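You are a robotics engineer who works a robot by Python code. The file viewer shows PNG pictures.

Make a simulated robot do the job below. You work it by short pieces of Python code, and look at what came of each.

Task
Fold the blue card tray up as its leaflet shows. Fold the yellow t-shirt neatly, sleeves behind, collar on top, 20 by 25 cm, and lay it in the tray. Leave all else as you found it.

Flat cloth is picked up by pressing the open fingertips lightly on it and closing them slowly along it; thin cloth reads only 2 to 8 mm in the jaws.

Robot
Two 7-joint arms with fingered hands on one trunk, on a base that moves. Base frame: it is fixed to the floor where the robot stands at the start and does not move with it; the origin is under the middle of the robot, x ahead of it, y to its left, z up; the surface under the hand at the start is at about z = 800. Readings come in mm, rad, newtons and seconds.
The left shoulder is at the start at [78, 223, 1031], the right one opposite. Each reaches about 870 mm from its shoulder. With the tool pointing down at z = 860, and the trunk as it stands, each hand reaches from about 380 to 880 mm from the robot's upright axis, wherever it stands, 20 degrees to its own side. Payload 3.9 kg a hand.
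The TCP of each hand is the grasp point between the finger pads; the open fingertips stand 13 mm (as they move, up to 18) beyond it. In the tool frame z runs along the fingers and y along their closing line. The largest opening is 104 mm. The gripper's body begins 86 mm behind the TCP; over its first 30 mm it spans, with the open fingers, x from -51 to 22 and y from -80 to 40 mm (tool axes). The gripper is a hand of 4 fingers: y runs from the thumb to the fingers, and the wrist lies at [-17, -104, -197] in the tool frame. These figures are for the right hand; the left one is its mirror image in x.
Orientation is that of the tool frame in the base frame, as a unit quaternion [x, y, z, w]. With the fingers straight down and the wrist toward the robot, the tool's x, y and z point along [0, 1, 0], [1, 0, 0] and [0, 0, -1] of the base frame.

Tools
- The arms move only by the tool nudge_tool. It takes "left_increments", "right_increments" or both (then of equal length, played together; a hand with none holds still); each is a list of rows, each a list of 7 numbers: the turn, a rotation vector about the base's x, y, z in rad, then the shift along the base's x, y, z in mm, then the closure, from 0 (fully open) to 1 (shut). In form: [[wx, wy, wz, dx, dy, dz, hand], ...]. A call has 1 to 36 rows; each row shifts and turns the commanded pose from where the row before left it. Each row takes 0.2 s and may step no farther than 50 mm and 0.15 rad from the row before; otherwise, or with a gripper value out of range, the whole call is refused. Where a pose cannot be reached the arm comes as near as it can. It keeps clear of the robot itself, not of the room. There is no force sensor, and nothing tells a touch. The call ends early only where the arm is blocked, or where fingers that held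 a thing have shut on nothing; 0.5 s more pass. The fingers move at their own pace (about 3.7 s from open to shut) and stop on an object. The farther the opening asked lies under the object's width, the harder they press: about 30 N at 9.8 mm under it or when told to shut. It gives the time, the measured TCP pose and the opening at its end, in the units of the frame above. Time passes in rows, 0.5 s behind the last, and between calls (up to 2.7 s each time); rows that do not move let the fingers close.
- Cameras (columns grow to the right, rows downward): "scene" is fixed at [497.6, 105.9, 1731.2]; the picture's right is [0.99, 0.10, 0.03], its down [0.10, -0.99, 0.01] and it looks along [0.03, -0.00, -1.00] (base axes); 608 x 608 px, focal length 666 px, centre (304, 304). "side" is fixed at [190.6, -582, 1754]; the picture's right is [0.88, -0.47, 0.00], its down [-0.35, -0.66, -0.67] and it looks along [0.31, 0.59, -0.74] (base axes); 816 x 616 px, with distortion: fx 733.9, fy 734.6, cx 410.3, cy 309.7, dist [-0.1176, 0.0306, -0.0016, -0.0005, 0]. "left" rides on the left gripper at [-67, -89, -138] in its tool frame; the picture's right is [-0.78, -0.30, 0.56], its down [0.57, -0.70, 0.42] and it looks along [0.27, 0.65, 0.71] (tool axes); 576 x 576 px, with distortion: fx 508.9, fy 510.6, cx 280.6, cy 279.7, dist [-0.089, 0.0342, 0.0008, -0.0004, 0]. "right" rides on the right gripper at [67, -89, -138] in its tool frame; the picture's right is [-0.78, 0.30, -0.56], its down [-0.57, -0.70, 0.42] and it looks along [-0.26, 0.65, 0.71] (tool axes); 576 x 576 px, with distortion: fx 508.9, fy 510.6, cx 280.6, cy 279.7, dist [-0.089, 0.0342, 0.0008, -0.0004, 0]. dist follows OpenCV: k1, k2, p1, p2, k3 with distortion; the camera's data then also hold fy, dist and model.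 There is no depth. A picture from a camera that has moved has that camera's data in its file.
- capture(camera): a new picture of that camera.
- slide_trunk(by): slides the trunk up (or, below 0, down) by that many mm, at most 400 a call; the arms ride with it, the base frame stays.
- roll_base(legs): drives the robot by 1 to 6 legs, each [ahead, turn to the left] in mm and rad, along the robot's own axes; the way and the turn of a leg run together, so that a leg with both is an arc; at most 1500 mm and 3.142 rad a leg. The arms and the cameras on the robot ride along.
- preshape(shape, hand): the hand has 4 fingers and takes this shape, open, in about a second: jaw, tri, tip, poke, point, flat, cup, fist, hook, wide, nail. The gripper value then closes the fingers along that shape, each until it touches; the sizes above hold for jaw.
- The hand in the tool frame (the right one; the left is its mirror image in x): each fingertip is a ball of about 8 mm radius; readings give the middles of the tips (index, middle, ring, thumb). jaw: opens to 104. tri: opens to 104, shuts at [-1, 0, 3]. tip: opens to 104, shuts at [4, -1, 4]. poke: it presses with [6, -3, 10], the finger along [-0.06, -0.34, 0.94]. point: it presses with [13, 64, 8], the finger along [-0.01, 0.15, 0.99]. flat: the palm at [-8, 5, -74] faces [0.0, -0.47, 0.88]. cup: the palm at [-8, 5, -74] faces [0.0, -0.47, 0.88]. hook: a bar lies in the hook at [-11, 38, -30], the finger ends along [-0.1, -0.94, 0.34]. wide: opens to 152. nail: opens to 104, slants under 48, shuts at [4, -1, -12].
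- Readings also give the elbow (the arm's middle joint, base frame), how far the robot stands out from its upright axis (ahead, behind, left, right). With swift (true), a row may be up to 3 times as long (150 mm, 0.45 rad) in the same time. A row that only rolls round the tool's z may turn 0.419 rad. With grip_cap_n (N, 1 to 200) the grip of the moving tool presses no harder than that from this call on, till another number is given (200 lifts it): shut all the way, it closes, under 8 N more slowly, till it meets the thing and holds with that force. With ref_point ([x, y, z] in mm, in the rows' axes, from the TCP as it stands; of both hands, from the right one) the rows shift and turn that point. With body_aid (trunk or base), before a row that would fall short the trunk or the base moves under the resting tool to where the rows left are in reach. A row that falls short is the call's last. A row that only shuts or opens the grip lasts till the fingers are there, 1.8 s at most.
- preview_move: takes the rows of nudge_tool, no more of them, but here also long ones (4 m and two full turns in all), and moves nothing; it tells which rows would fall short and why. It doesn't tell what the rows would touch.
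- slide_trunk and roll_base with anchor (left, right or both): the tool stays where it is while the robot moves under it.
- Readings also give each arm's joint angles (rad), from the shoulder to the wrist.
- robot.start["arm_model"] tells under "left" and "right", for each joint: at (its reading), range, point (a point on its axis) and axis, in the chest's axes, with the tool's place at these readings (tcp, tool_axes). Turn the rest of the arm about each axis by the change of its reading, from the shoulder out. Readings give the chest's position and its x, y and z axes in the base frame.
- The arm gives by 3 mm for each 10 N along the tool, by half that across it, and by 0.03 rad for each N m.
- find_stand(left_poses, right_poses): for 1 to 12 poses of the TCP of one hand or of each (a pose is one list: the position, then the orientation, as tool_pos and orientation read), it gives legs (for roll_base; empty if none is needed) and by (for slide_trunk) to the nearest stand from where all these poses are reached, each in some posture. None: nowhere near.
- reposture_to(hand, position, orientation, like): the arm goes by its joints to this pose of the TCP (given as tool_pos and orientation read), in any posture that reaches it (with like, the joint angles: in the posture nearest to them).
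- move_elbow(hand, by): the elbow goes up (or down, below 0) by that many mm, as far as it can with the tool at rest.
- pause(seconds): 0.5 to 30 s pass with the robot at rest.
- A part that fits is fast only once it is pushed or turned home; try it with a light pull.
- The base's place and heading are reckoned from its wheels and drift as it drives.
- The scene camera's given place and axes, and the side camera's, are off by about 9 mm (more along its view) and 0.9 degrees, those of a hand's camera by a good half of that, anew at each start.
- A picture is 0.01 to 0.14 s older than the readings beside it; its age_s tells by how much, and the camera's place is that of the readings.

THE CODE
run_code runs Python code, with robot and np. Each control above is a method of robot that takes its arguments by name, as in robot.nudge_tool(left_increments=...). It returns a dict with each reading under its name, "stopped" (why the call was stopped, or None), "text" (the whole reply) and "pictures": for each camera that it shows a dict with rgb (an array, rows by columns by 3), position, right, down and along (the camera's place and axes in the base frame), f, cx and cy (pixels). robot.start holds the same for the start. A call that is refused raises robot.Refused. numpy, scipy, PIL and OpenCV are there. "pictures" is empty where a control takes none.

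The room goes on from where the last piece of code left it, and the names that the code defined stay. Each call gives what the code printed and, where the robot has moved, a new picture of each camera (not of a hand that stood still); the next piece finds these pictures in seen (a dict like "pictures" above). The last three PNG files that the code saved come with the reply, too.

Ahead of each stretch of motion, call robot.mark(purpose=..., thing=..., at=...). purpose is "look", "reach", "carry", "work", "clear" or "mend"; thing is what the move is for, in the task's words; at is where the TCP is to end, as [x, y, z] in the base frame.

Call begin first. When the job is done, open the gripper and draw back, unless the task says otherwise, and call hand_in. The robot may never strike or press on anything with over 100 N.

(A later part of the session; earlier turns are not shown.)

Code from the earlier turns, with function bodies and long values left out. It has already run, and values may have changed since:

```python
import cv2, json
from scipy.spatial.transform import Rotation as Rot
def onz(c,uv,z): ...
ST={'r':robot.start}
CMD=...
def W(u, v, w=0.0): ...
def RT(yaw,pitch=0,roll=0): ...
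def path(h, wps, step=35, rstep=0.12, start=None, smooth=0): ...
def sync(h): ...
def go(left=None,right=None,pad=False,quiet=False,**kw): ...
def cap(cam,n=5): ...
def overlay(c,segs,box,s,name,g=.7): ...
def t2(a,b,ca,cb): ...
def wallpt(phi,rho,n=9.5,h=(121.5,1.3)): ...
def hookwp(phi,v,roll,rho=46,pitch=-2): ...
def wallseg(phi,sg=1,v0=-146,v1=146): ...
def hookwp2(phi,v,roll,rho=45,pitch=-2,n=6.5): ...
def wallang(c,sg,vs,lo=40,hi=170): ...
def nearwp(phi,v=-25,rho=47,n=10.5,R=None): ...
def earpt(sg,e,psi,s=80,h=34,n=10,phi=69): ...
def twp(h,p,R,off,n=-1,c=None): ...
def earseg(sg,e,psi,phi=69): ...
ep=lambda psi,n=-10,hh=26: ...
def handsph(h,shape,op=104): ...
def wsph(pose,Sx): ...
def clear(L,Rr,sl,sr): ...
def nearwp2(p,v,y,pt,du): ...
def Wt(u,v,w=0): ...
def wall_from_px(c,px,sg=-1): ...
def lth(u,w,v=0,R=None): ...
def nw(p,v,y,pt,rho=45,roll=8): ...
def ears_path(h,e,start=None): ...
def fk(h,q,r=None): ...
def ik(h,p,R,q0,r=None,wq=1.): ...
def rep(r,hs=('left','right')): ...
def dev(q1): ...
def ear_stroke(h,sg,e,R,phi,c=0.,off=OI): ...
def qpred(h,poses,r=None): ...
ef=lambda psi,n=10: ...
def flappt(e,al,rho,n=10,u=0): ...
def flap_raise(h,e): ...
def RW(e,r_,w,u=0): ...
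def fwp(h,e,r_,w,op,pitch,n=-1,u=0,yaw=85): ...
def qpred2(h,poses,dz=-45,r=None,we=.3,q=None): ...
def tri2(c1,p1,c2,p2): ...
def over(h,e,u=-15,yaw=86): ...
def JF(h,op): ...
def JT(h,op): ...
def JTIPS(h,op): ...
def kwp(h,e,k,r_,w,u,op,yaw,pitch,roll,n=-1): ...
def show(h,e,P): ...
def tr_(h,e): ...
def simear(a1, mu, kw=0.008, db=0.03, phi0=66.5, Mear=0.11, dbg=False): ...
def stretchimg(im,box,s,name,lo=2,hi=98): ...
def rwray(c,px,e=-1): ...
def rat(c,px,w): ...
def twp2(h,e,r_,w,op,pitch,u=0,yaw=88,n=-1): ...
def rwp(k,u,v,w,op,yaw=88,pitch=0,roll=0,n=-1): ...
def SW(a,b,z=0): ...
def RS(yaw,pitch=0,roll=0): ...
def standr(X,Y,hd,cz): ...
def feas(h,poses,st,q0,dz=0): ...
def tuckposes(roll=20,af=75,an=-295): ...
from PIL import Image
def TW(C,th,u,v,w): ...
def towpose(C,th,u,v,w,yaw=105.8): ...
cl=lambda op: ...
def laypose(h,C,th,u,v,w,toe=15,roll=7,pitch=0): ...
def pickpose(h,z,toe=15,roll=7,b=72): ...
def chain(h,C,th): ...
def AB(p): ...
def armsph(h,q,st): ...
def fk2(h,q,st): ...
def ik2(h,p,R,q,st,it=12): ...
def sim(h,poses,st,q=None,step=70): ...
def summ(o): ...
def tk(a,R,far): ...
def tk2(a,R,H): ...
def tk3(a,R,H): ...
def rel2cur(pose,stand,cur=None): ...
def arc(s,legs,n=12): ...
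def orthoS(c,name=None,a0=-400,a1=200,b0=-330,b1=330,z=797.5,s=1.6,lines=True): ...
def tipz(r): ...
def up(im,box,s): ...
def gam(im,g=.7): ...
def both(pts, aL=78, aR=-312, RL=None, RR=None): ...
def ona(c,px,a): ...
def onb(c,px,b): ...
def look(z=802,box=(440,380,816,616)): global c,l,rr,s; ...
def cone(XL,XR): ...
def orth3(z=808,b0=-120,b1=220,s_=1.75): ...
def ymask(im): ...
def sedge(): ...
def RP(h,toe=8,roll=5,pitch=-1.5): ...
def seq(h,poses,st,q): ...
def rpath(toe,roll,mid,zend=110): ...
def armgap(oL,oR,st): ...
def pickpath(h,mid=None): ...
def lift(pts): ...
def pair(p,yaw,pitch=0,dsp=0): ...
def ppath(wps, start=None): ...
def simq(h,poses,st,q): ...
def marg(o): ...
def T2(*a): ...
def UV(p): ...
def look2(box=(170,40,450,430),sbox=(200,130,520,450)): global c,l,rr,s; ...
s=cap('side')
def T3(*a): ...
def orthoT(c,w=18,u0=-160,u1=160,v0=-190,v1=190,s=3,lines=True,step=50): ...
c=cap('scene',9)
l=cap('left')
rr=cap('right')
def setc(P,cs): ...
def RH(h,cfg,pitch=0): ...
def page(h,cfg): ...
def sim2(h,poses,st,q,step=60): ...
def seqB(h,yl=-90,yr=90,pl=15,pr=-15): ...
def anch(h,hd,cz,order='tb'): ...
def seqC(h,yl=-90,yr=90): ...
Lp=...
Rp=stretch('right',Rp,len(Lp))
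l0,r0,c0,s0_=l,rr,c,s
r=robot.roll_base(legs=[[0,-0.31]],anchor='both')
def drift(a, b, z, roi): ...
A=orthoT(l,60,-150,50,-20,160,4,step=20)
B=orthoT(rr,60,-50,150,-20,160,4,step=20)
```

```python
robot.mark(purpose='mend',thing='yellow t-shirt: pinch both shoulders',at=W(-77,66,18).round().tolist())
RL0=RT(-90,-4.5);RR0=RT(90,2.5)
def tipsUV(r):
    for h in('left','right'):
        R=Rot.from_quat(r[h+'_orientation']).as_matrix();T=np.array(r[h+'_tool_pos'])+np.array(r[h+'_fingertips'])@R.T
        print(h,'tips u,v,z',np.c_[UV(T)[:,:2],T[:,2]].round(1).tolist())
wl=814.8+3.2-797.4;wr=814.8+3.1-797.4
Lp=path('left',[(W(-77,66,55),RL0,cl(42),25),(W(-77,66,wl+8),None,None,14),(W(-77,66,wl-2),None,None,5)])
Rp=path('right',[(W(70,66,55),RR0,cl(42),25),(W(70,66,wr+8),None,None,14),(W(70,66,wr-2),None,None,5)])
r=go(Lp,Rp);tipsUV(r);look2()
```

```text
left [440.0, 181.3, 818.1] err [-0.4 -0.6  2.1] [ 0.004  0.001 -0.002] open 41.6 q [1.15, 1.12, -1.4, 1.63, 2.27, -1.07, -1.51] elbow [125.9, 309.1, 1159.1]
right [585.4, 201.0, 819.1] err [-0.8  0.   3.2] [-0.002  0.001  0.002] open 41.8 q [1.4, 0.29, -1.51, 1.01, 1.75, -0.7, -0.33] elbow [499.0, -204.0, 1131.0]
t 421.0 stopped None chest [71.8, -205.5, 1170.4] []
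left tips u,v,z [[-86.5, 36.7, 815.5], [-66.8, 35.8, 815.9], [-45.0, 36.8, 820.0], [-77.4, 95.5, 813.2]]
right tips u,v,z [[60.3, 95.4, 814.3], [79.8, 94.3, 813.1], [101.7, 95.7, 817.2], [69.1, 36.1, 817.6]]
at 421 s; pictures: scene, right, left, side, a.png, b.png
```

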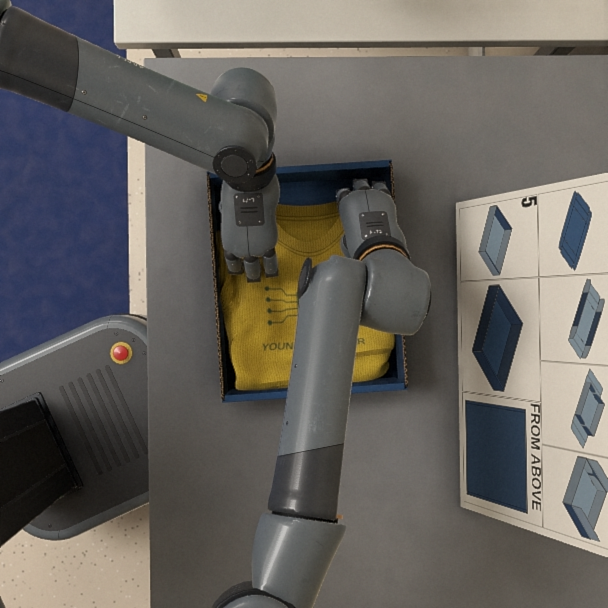

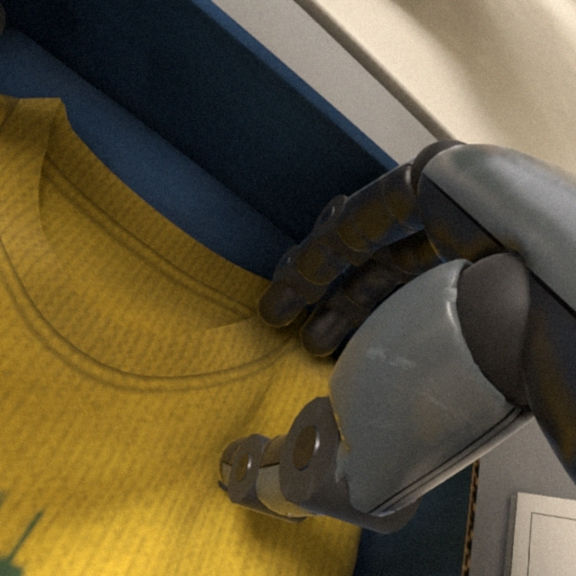

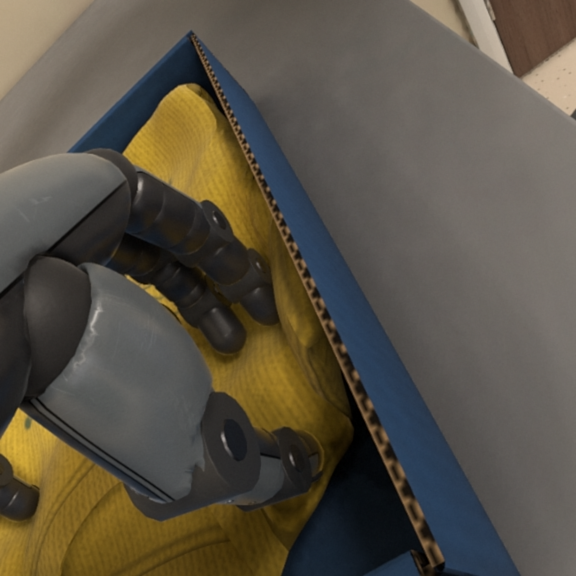

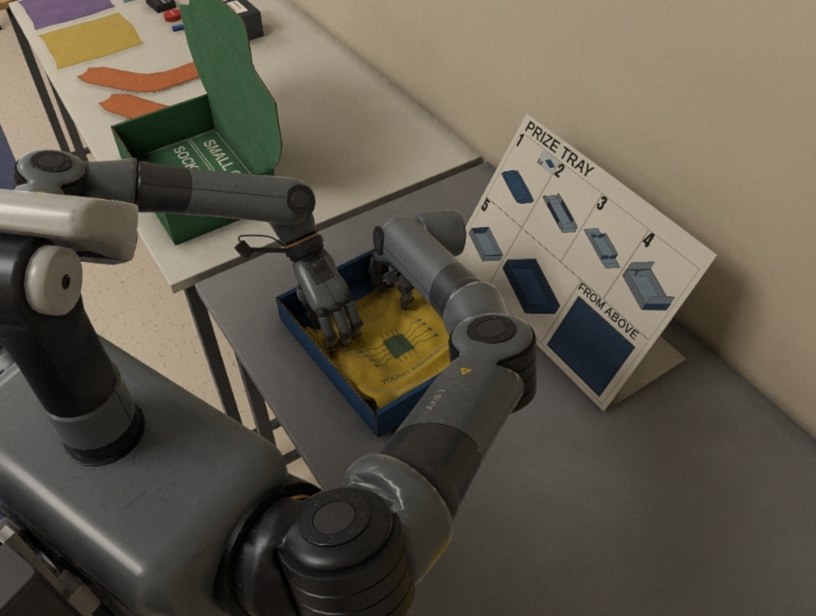

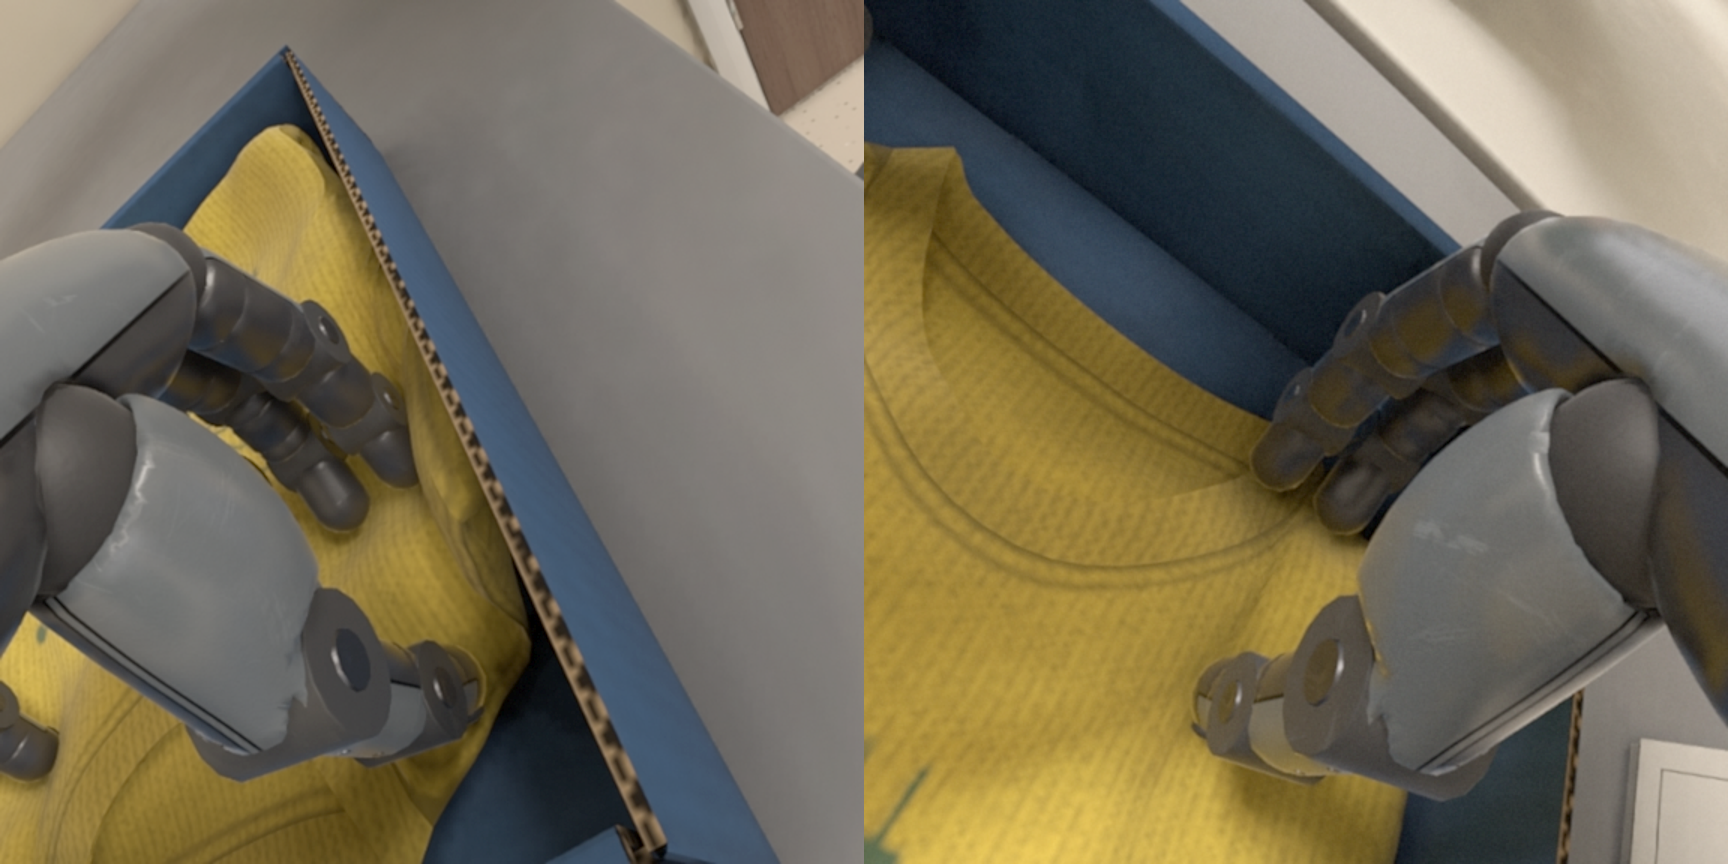

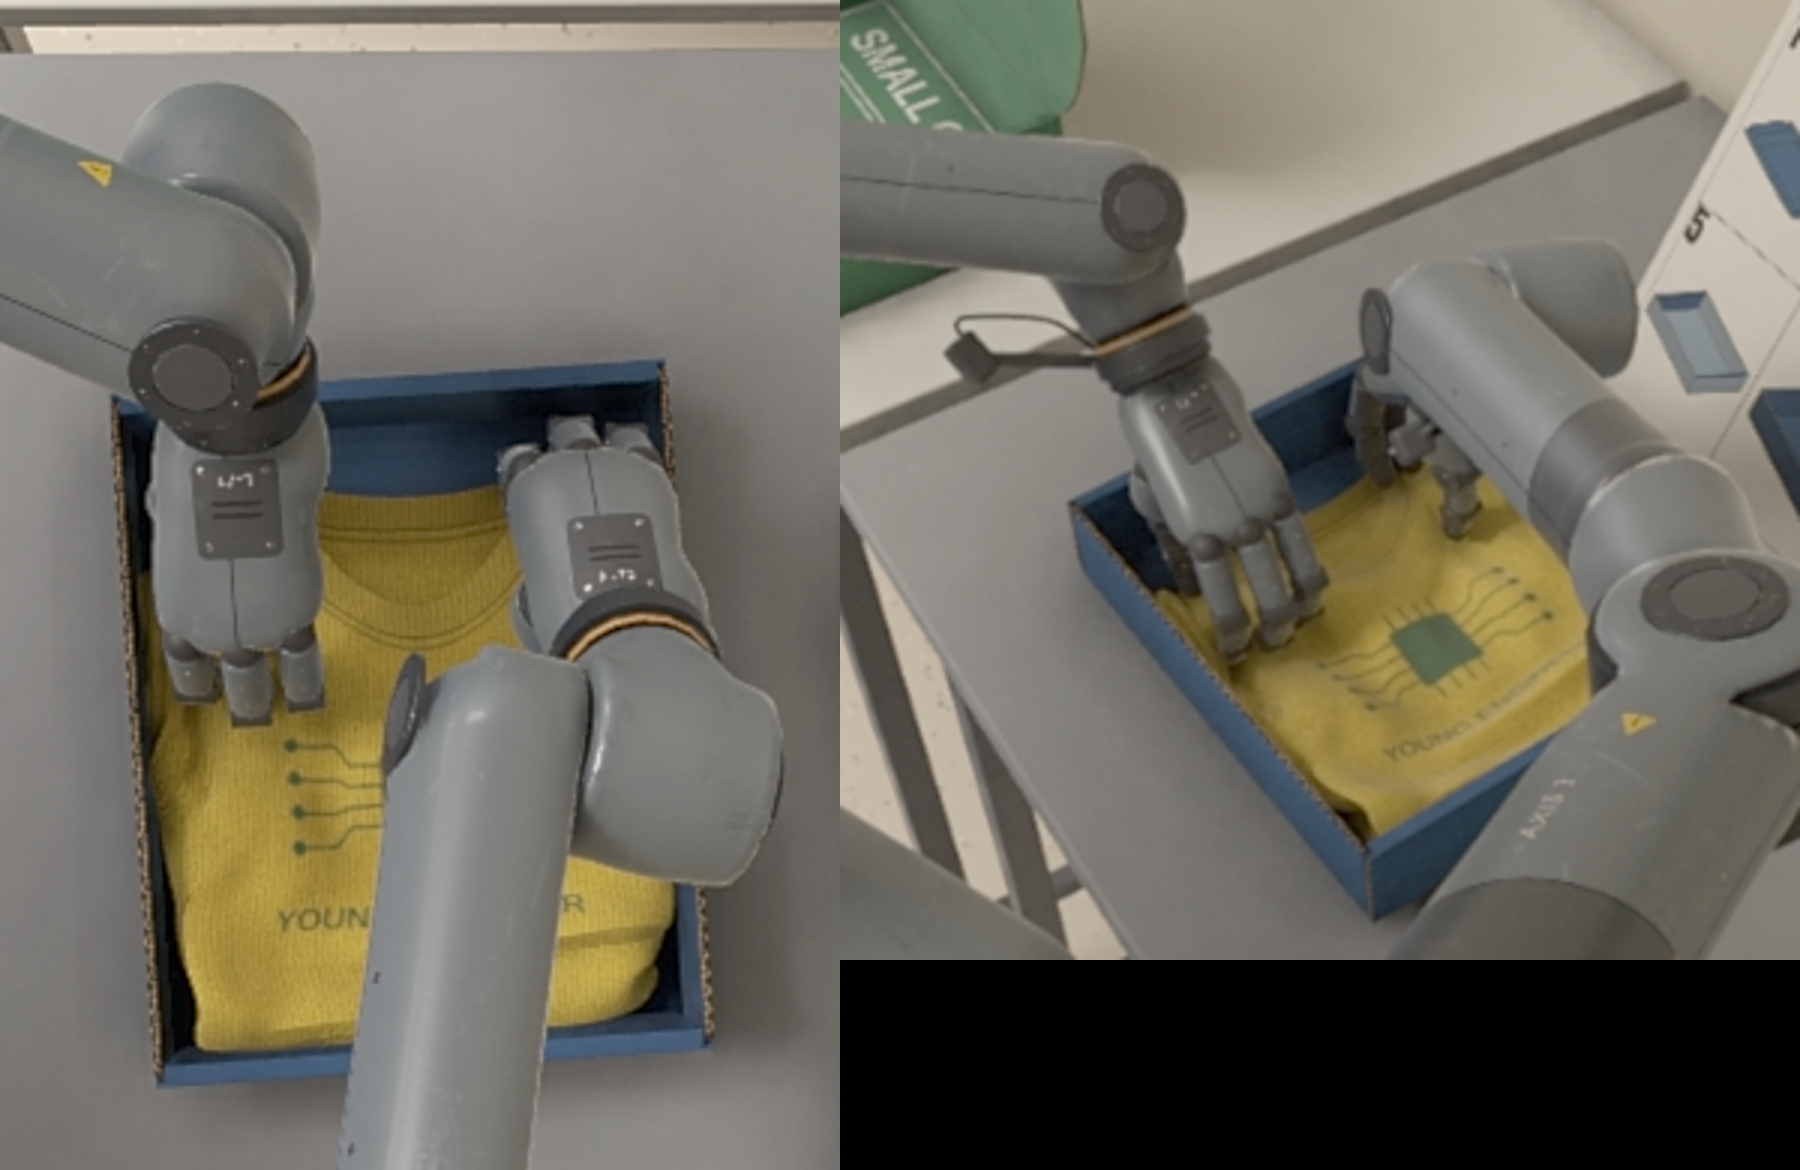

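```python
RL1=RT(-90,-7.5);RR1=RT(90,6)
Lp=path('left',[(W(-77,66,wl-4),RL1,None,-2),(W(-77,66,wl-3),None,1,-11),(None,None,None,-2)])
Rp=path('right',[(W(70,66,wr-3.5),RR1,None,-2),(W(70,66,wr-2),None,1,-11),(None,None,None,-2)])
r=go(Lp,Rp);tipsUV(r);look2()
```

```text
left [440.1, 180.3, 818.3] err [-0.3 -1.6  3.3] [0.001 0.001 0.006] open 6.1 q [1.12, 1.12, -1.37, 1.59, 2.32, -1.1, -1.56] elbow [124.0, 309.1, 1152.1]
right [586.0, 201.2, 818.4] err [-0.2  0.2  2.5] [0.004 0.001 0.002] open 12.6 q [1.41, 0.24, -1.51, 0.94, 1.75, -0.76, -0.34] elbow [491.0, -191.1, 1132.1]
t 425.5 stopped None chest [72.1, -205.8, 1170.2] []
left tips u,v,z [[-85.8, 51.4, 815.8], [-66.6, 52.7, 814.8], [-48.1, 58.5, 817.5], [-77.6, 68.2, 818.1]]
right tips u,v,z [[61.5, 77.0, 815.1], [80.7, 78.8, 814.1], [100.4, 75.6, 817.7], [69.0, 55.9, 818.3]]
at 426 s; pictures: scene, right, left, side, a.png, b.png
```

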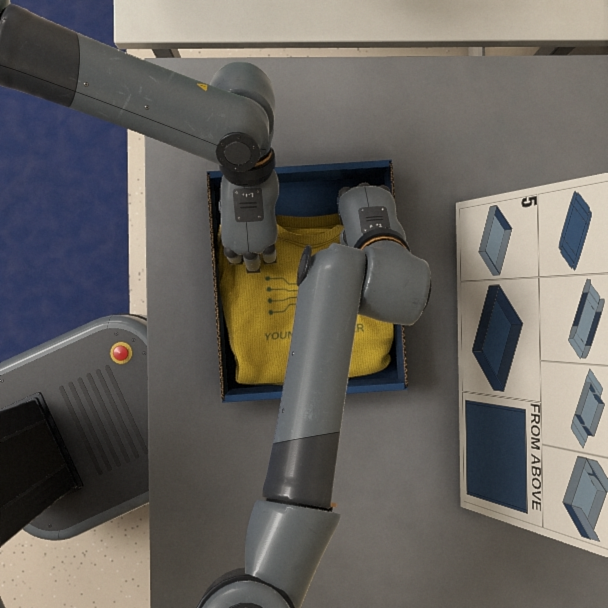

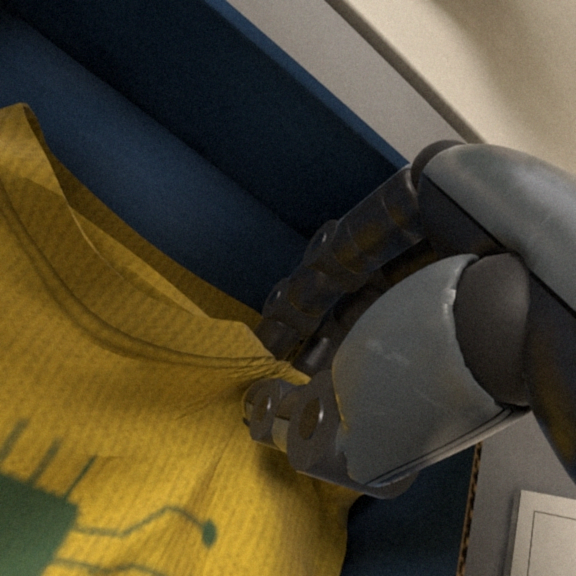

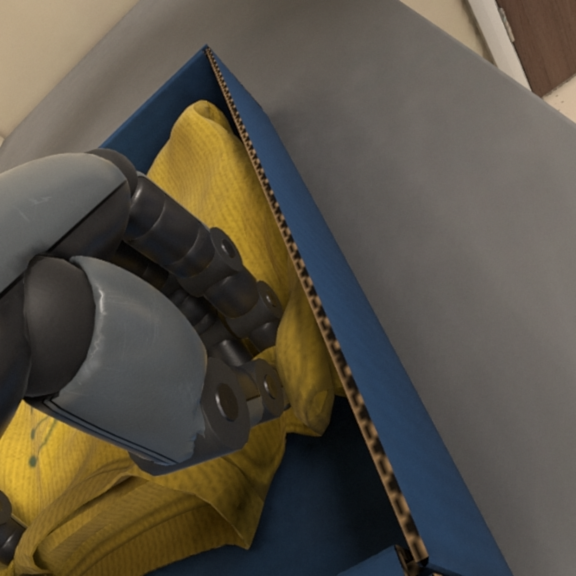

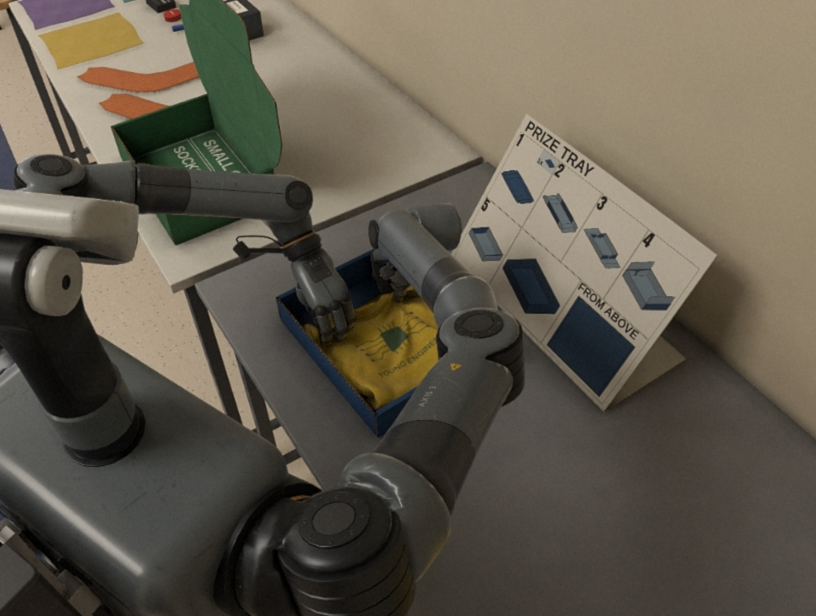

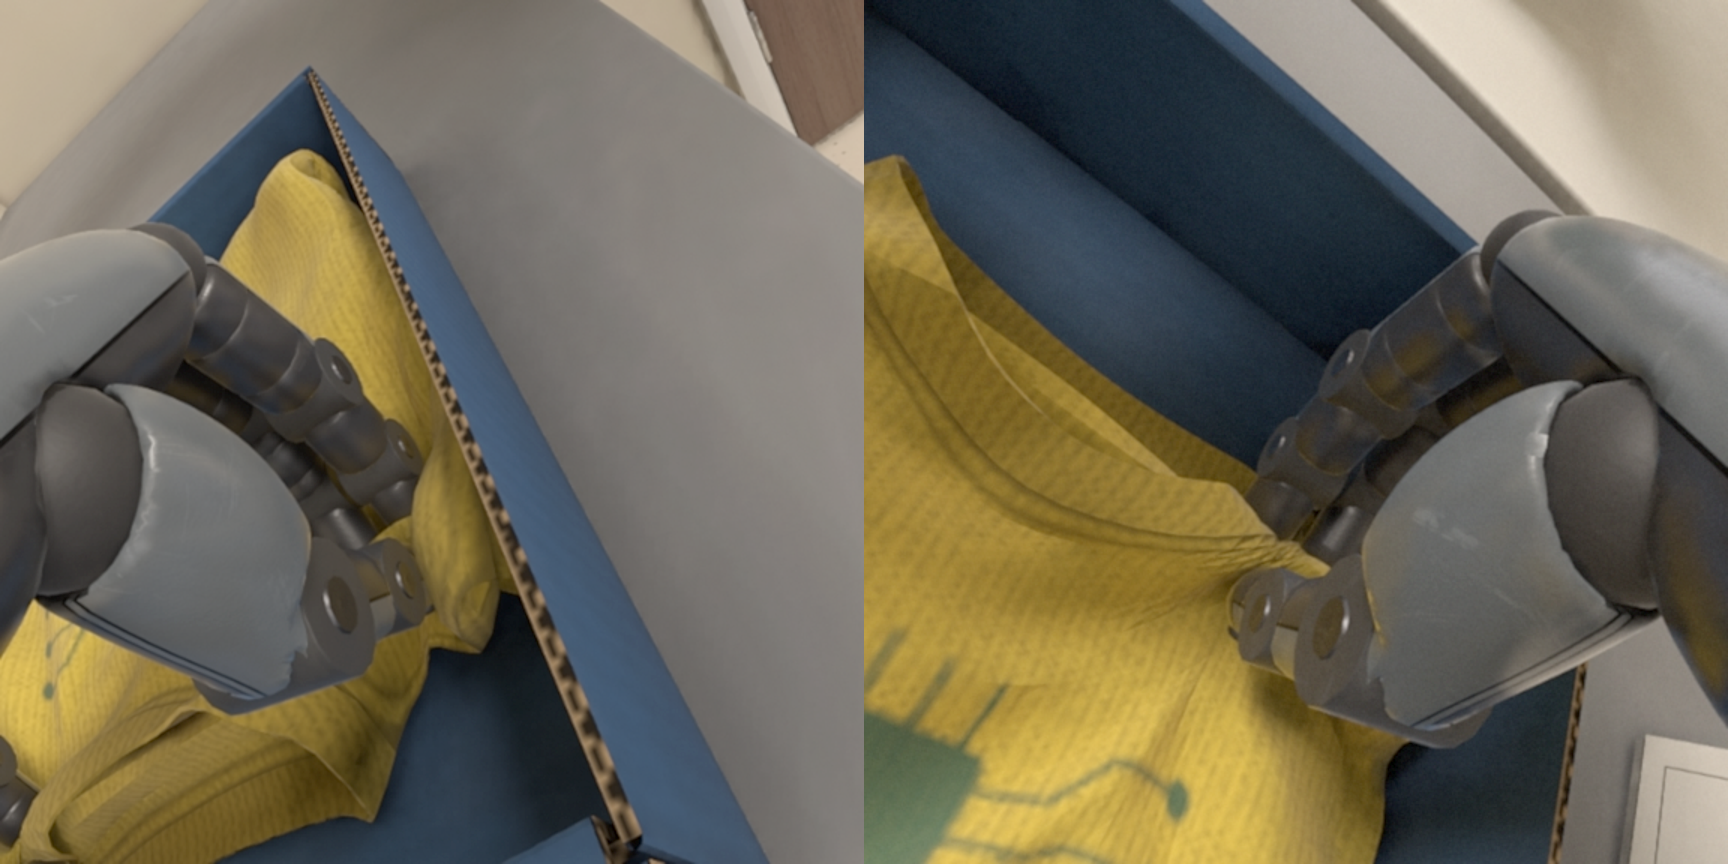

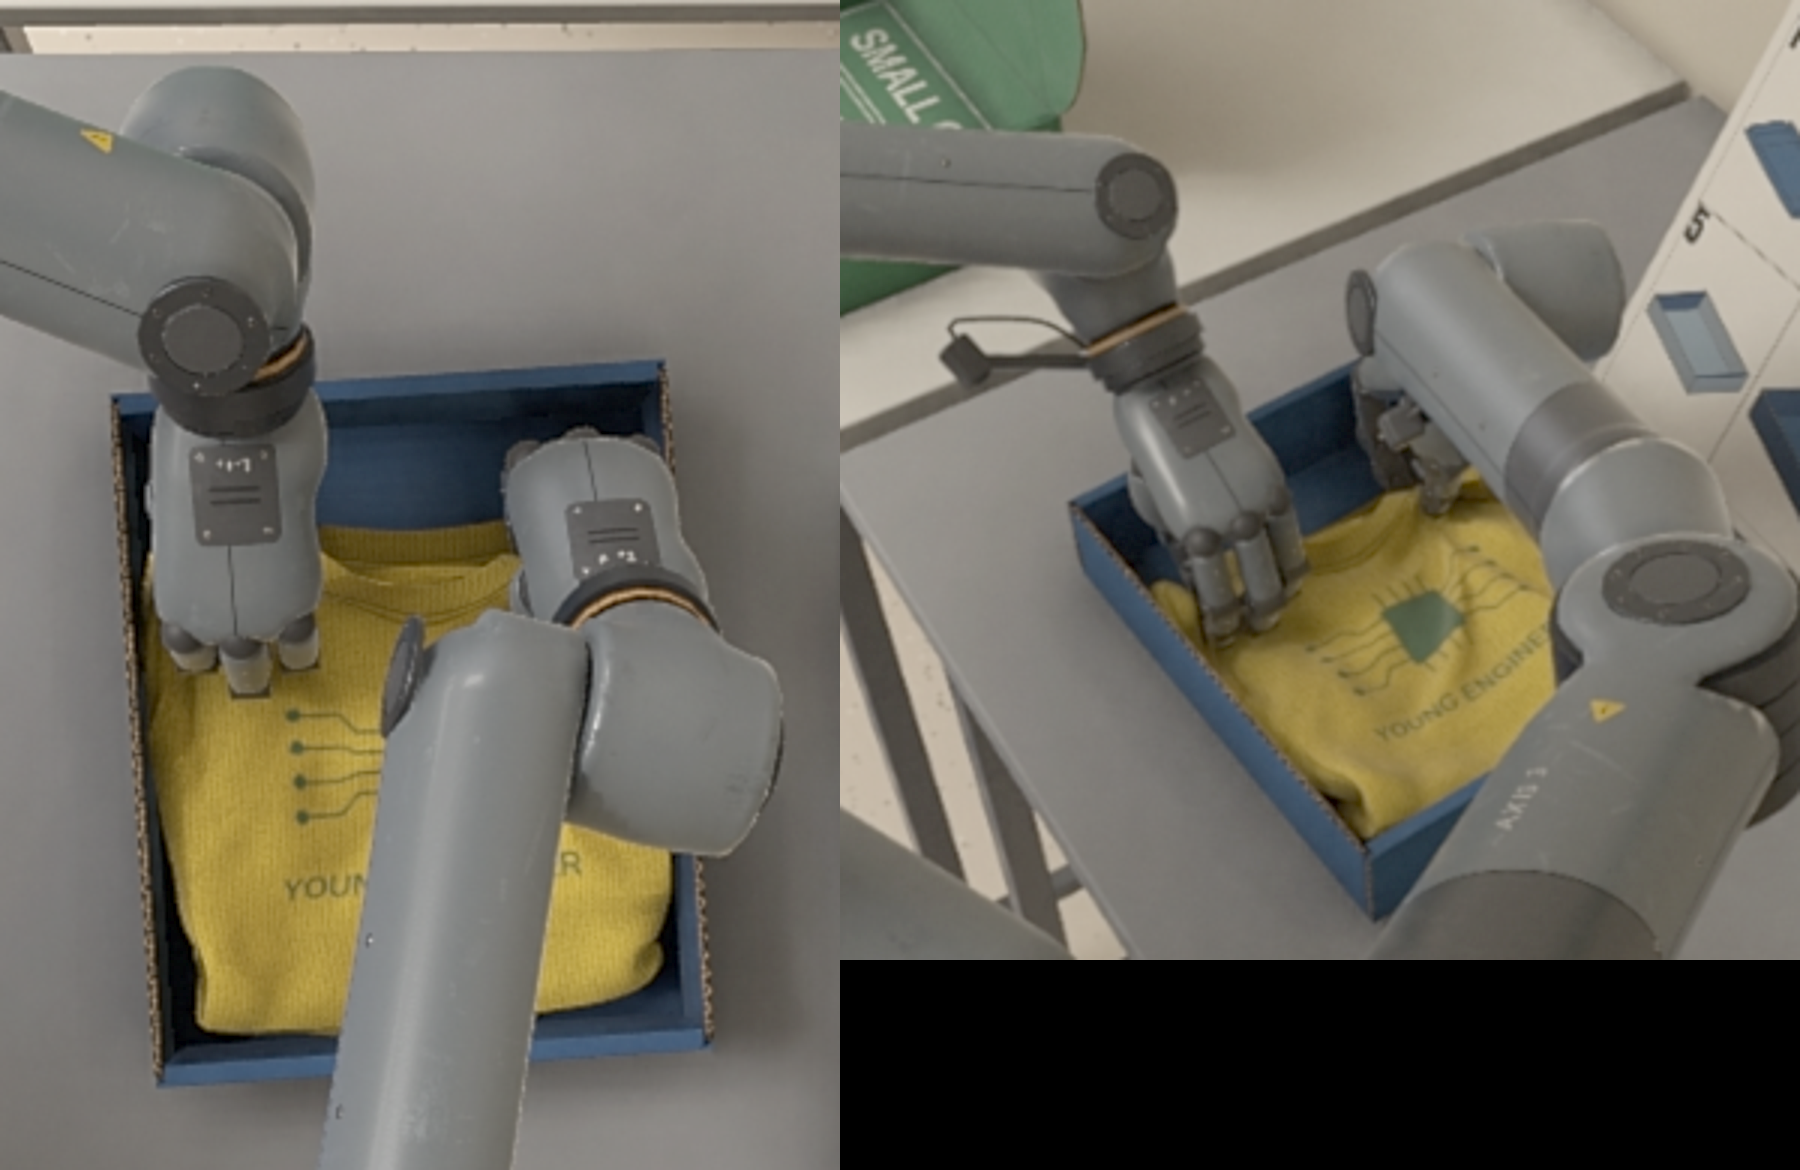

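```python
robot.mark(purpose='mend',thing='yellow t-shirt: turn its top half back over the near wall',at=W(-77,25,120).round().tolist())
Lp=path('left',[(W(-77,62,40),RT(-90,-6),None,10),(W(-77,48,80),RT(-90,-4),None,15),(W(-77,22,120),RT(-90,0),None,17)],smooth=1)
Rp=path('right',[(W(70,62,40),RT(90,5),None,10),(W(70,48,80),RT(90,3),None,15),(W(70,22,120),RT(90,0),None,17)],smooth=1)
r=go(Lp,Rp);look2()
```

```text
left [445.4, 138.0, 917.5] err [-0.7 -0.3  0.1] [ 0.002 -0.002  0.002] open 4.1 q [1.33, 1.22, -1.36, 1.89, 2.22, -1.08, -1.2] elbow [116.1, 311.8, 1209.8]
right [592.0, 156.3, 916.6] err [ 0.1 -1.  -0.8] [ 0.002  0.    -0.   ] open 12.4 q [1.49, 0.63, -1.48, 1.44, 1.73, -0.71, -0.17] elbow [536.9, -279.1, 1191.0]
t 429.0 stopped None chest [73.0, -204.6, 1171.4] []
at 429 s; pictures: scene, right, left, side, a.png, b.png
```

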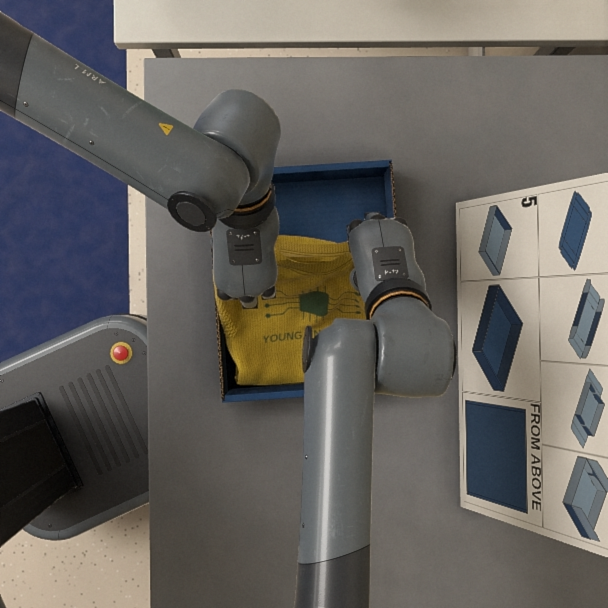

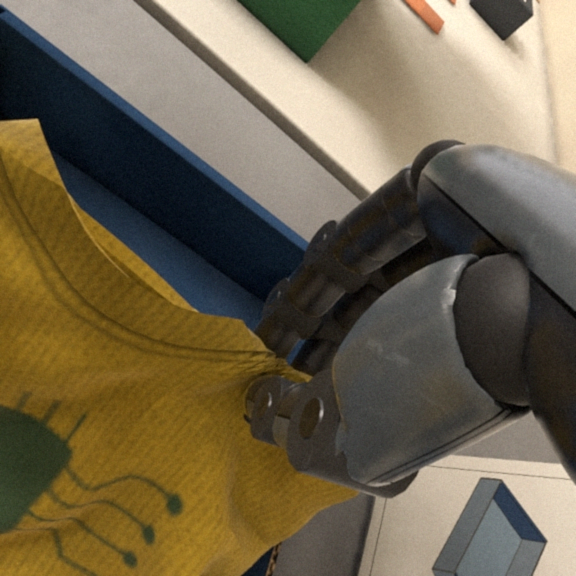

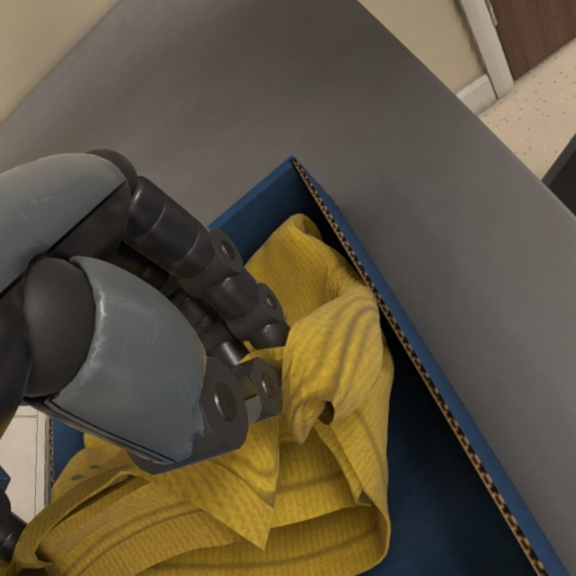

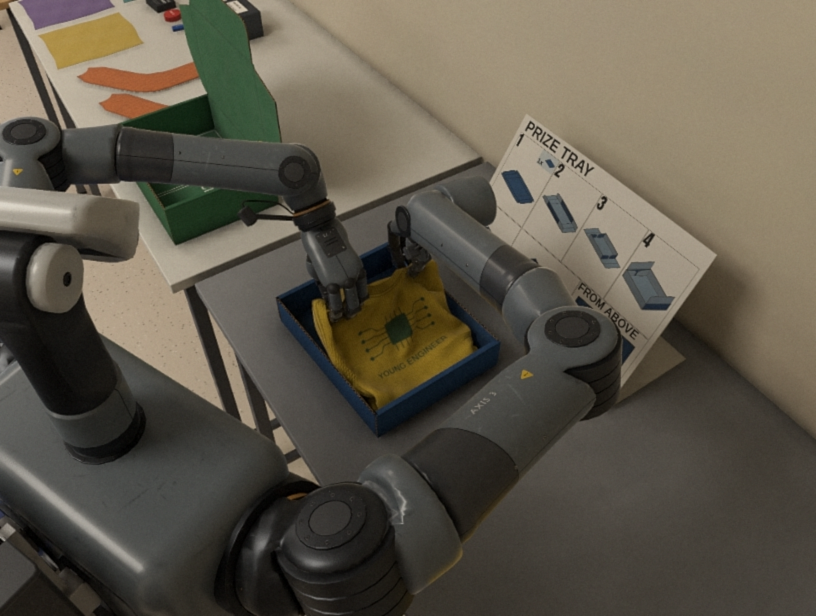

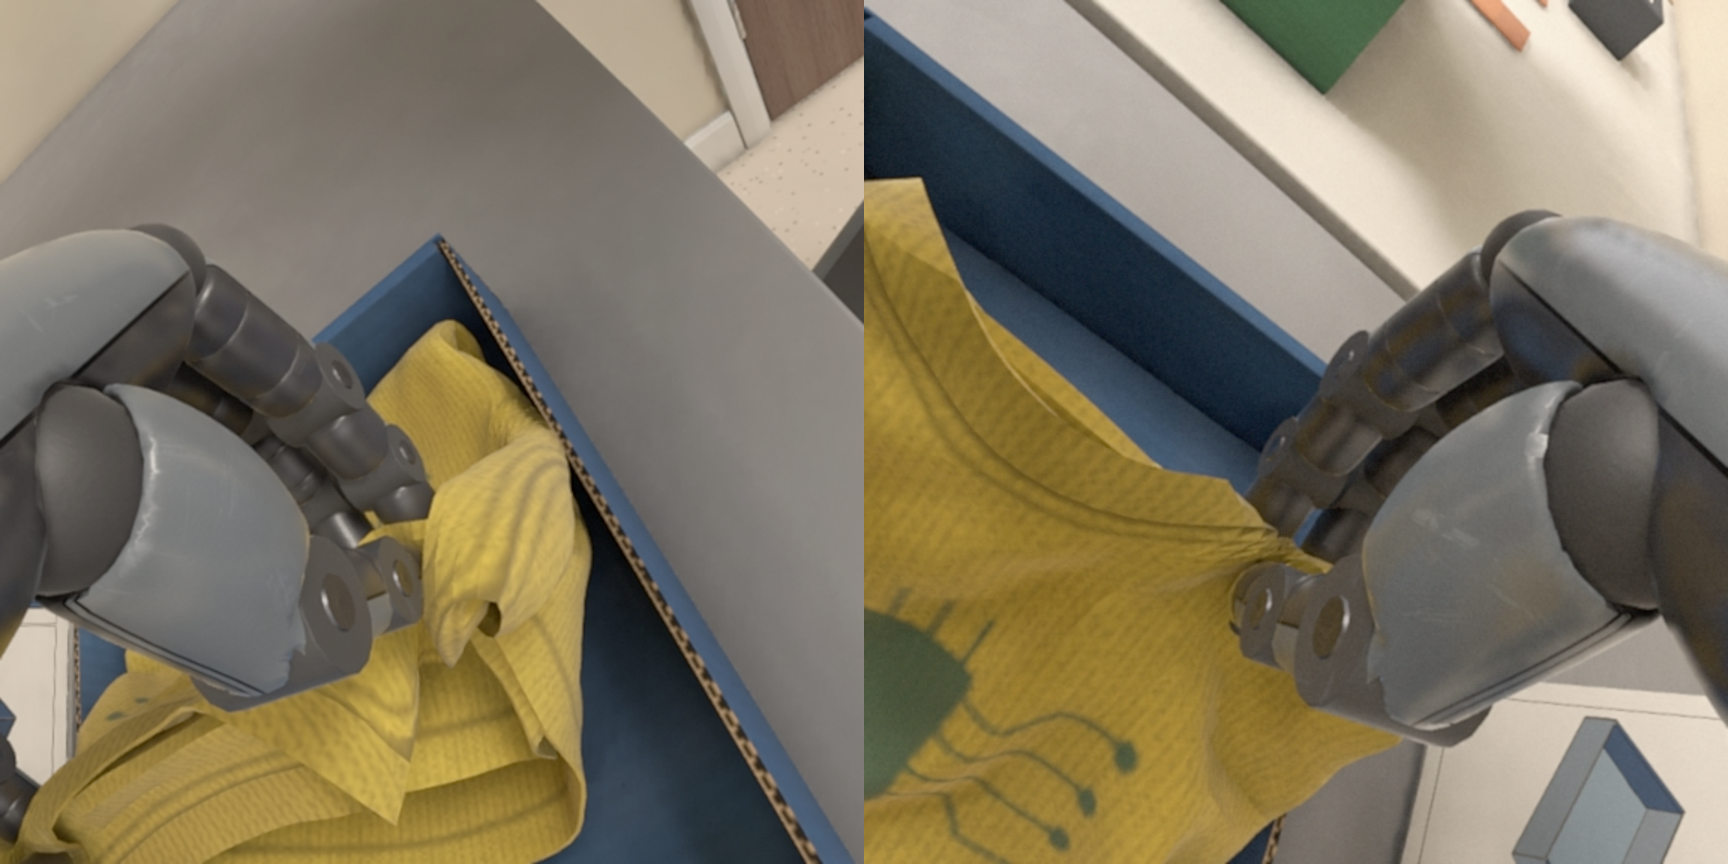

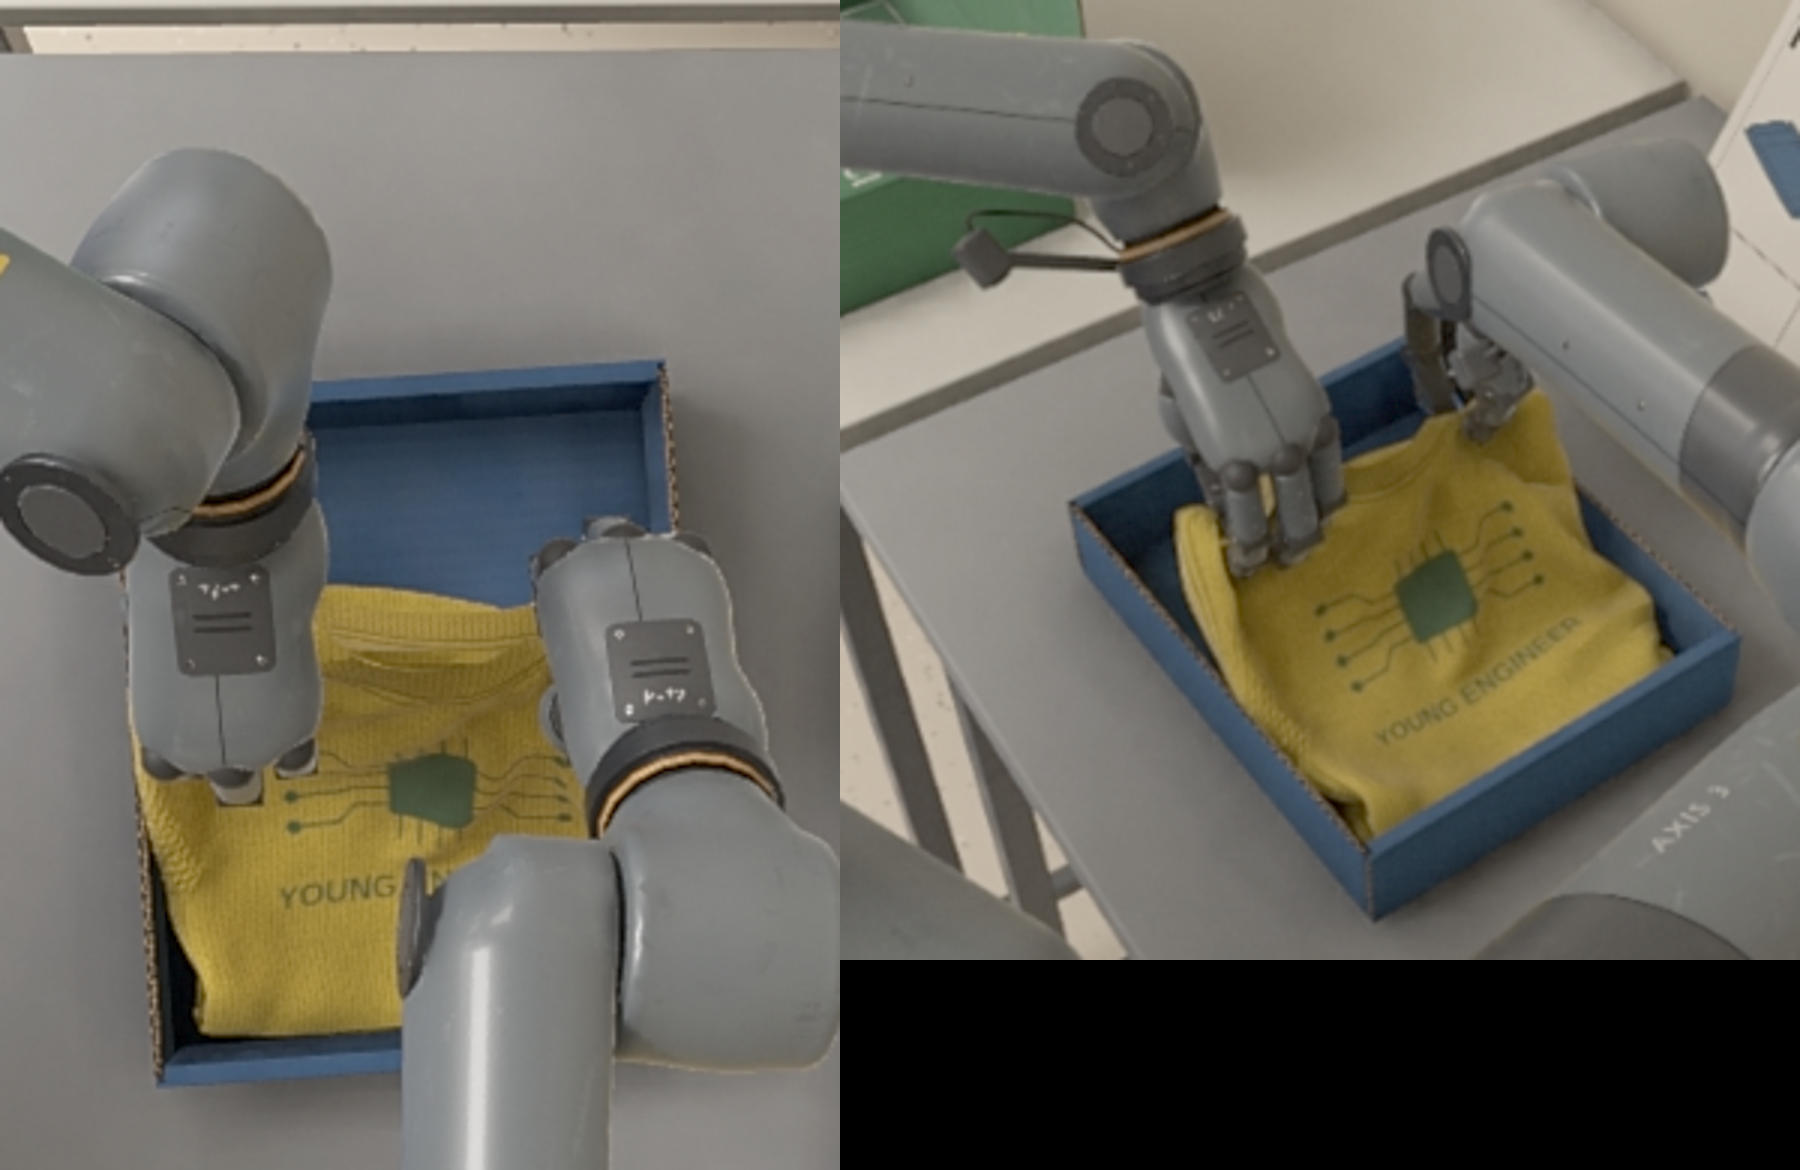

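```python
l=cap('left',10);rr=cap('right',10);s=cap('side',10);c=cap('scene',10)
Image.fromarray(gam(np.hstack([up(l['rgb'],(0,300,420,576),2.5),up(rr['rgb'],(100,200,420,476),2.5)]))).save('a.png')
A=gam(up(c['rgb'],(205,195,415,345),5));B=gam(up(s['rgb'],(300,225,480,375),5),.6)
Image.fromarray(np.hstack([A,B])).save('b.png')
for px in [(385,560),(389,530),(375,505),(300,522)]:
    print(px,[UV(onz(l,[px],797.4+w)[0]).round().tolist() for w in(3,20,40,60)])
for px in [(280,235),(300,237),(320,240),(338,243),(347,242)]:
    print(px,[UV(onz(c,[px],797.4+w)[0]).round().tolist() for w in(3,50,100)])
```

```text
(385, 560) [[-48.0, 68.0, 3.0], [-55.0, 71.0, 20.0], [-63.0, 74.0, 40.0], [-71.0, 78.0, 60.0]]
(389, 530) [[-56.0, 57.0, 3.0], [-62.0, 61.0, 20.0], [-70.0, 65.0, 40.0], [-77.0, 69.0, 60.0]]
(375, 505) [[-55.0, 43.0, 3.0], [-61.0, 48.0, 20.0], [-68.0, 54.0, 40.0], [-76.0, 59.0, 60.0]]
(300, 522) [[-11.0, 33.0, 3.0], [-20.0, 38.0, 20.0], [-31.0, 44.0, 40.0], [-42.0, 51.0, 60.0]]
(280, 235) [[-31.0, 66.0, 3.0], [-31.0, 61.0, 50.0], [-30.0, 56.0, 100.0]]
(300, 237) [[-4.0, 61.0, 3.0], [-5.0, 57.0, 50.0], [-6.0, 51.0, 100.0]]
(320, 240) [[23.0, 55.0, 3.0], [21.0, 51.0, 50.0], [18.0, 46.0, 100.0]]
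(338, 243) [[48.0, 50.0, 3.0], [44.0, 45.0, 50.0], [40.0, 41.0, 100.0]]
(347, 242) [[61.0, 50.0, 3.0], [56.0, 46.0, 50.0], [52.0, 41.0, 100.0]]
at 429 s; pictures: a.png, b.png
```

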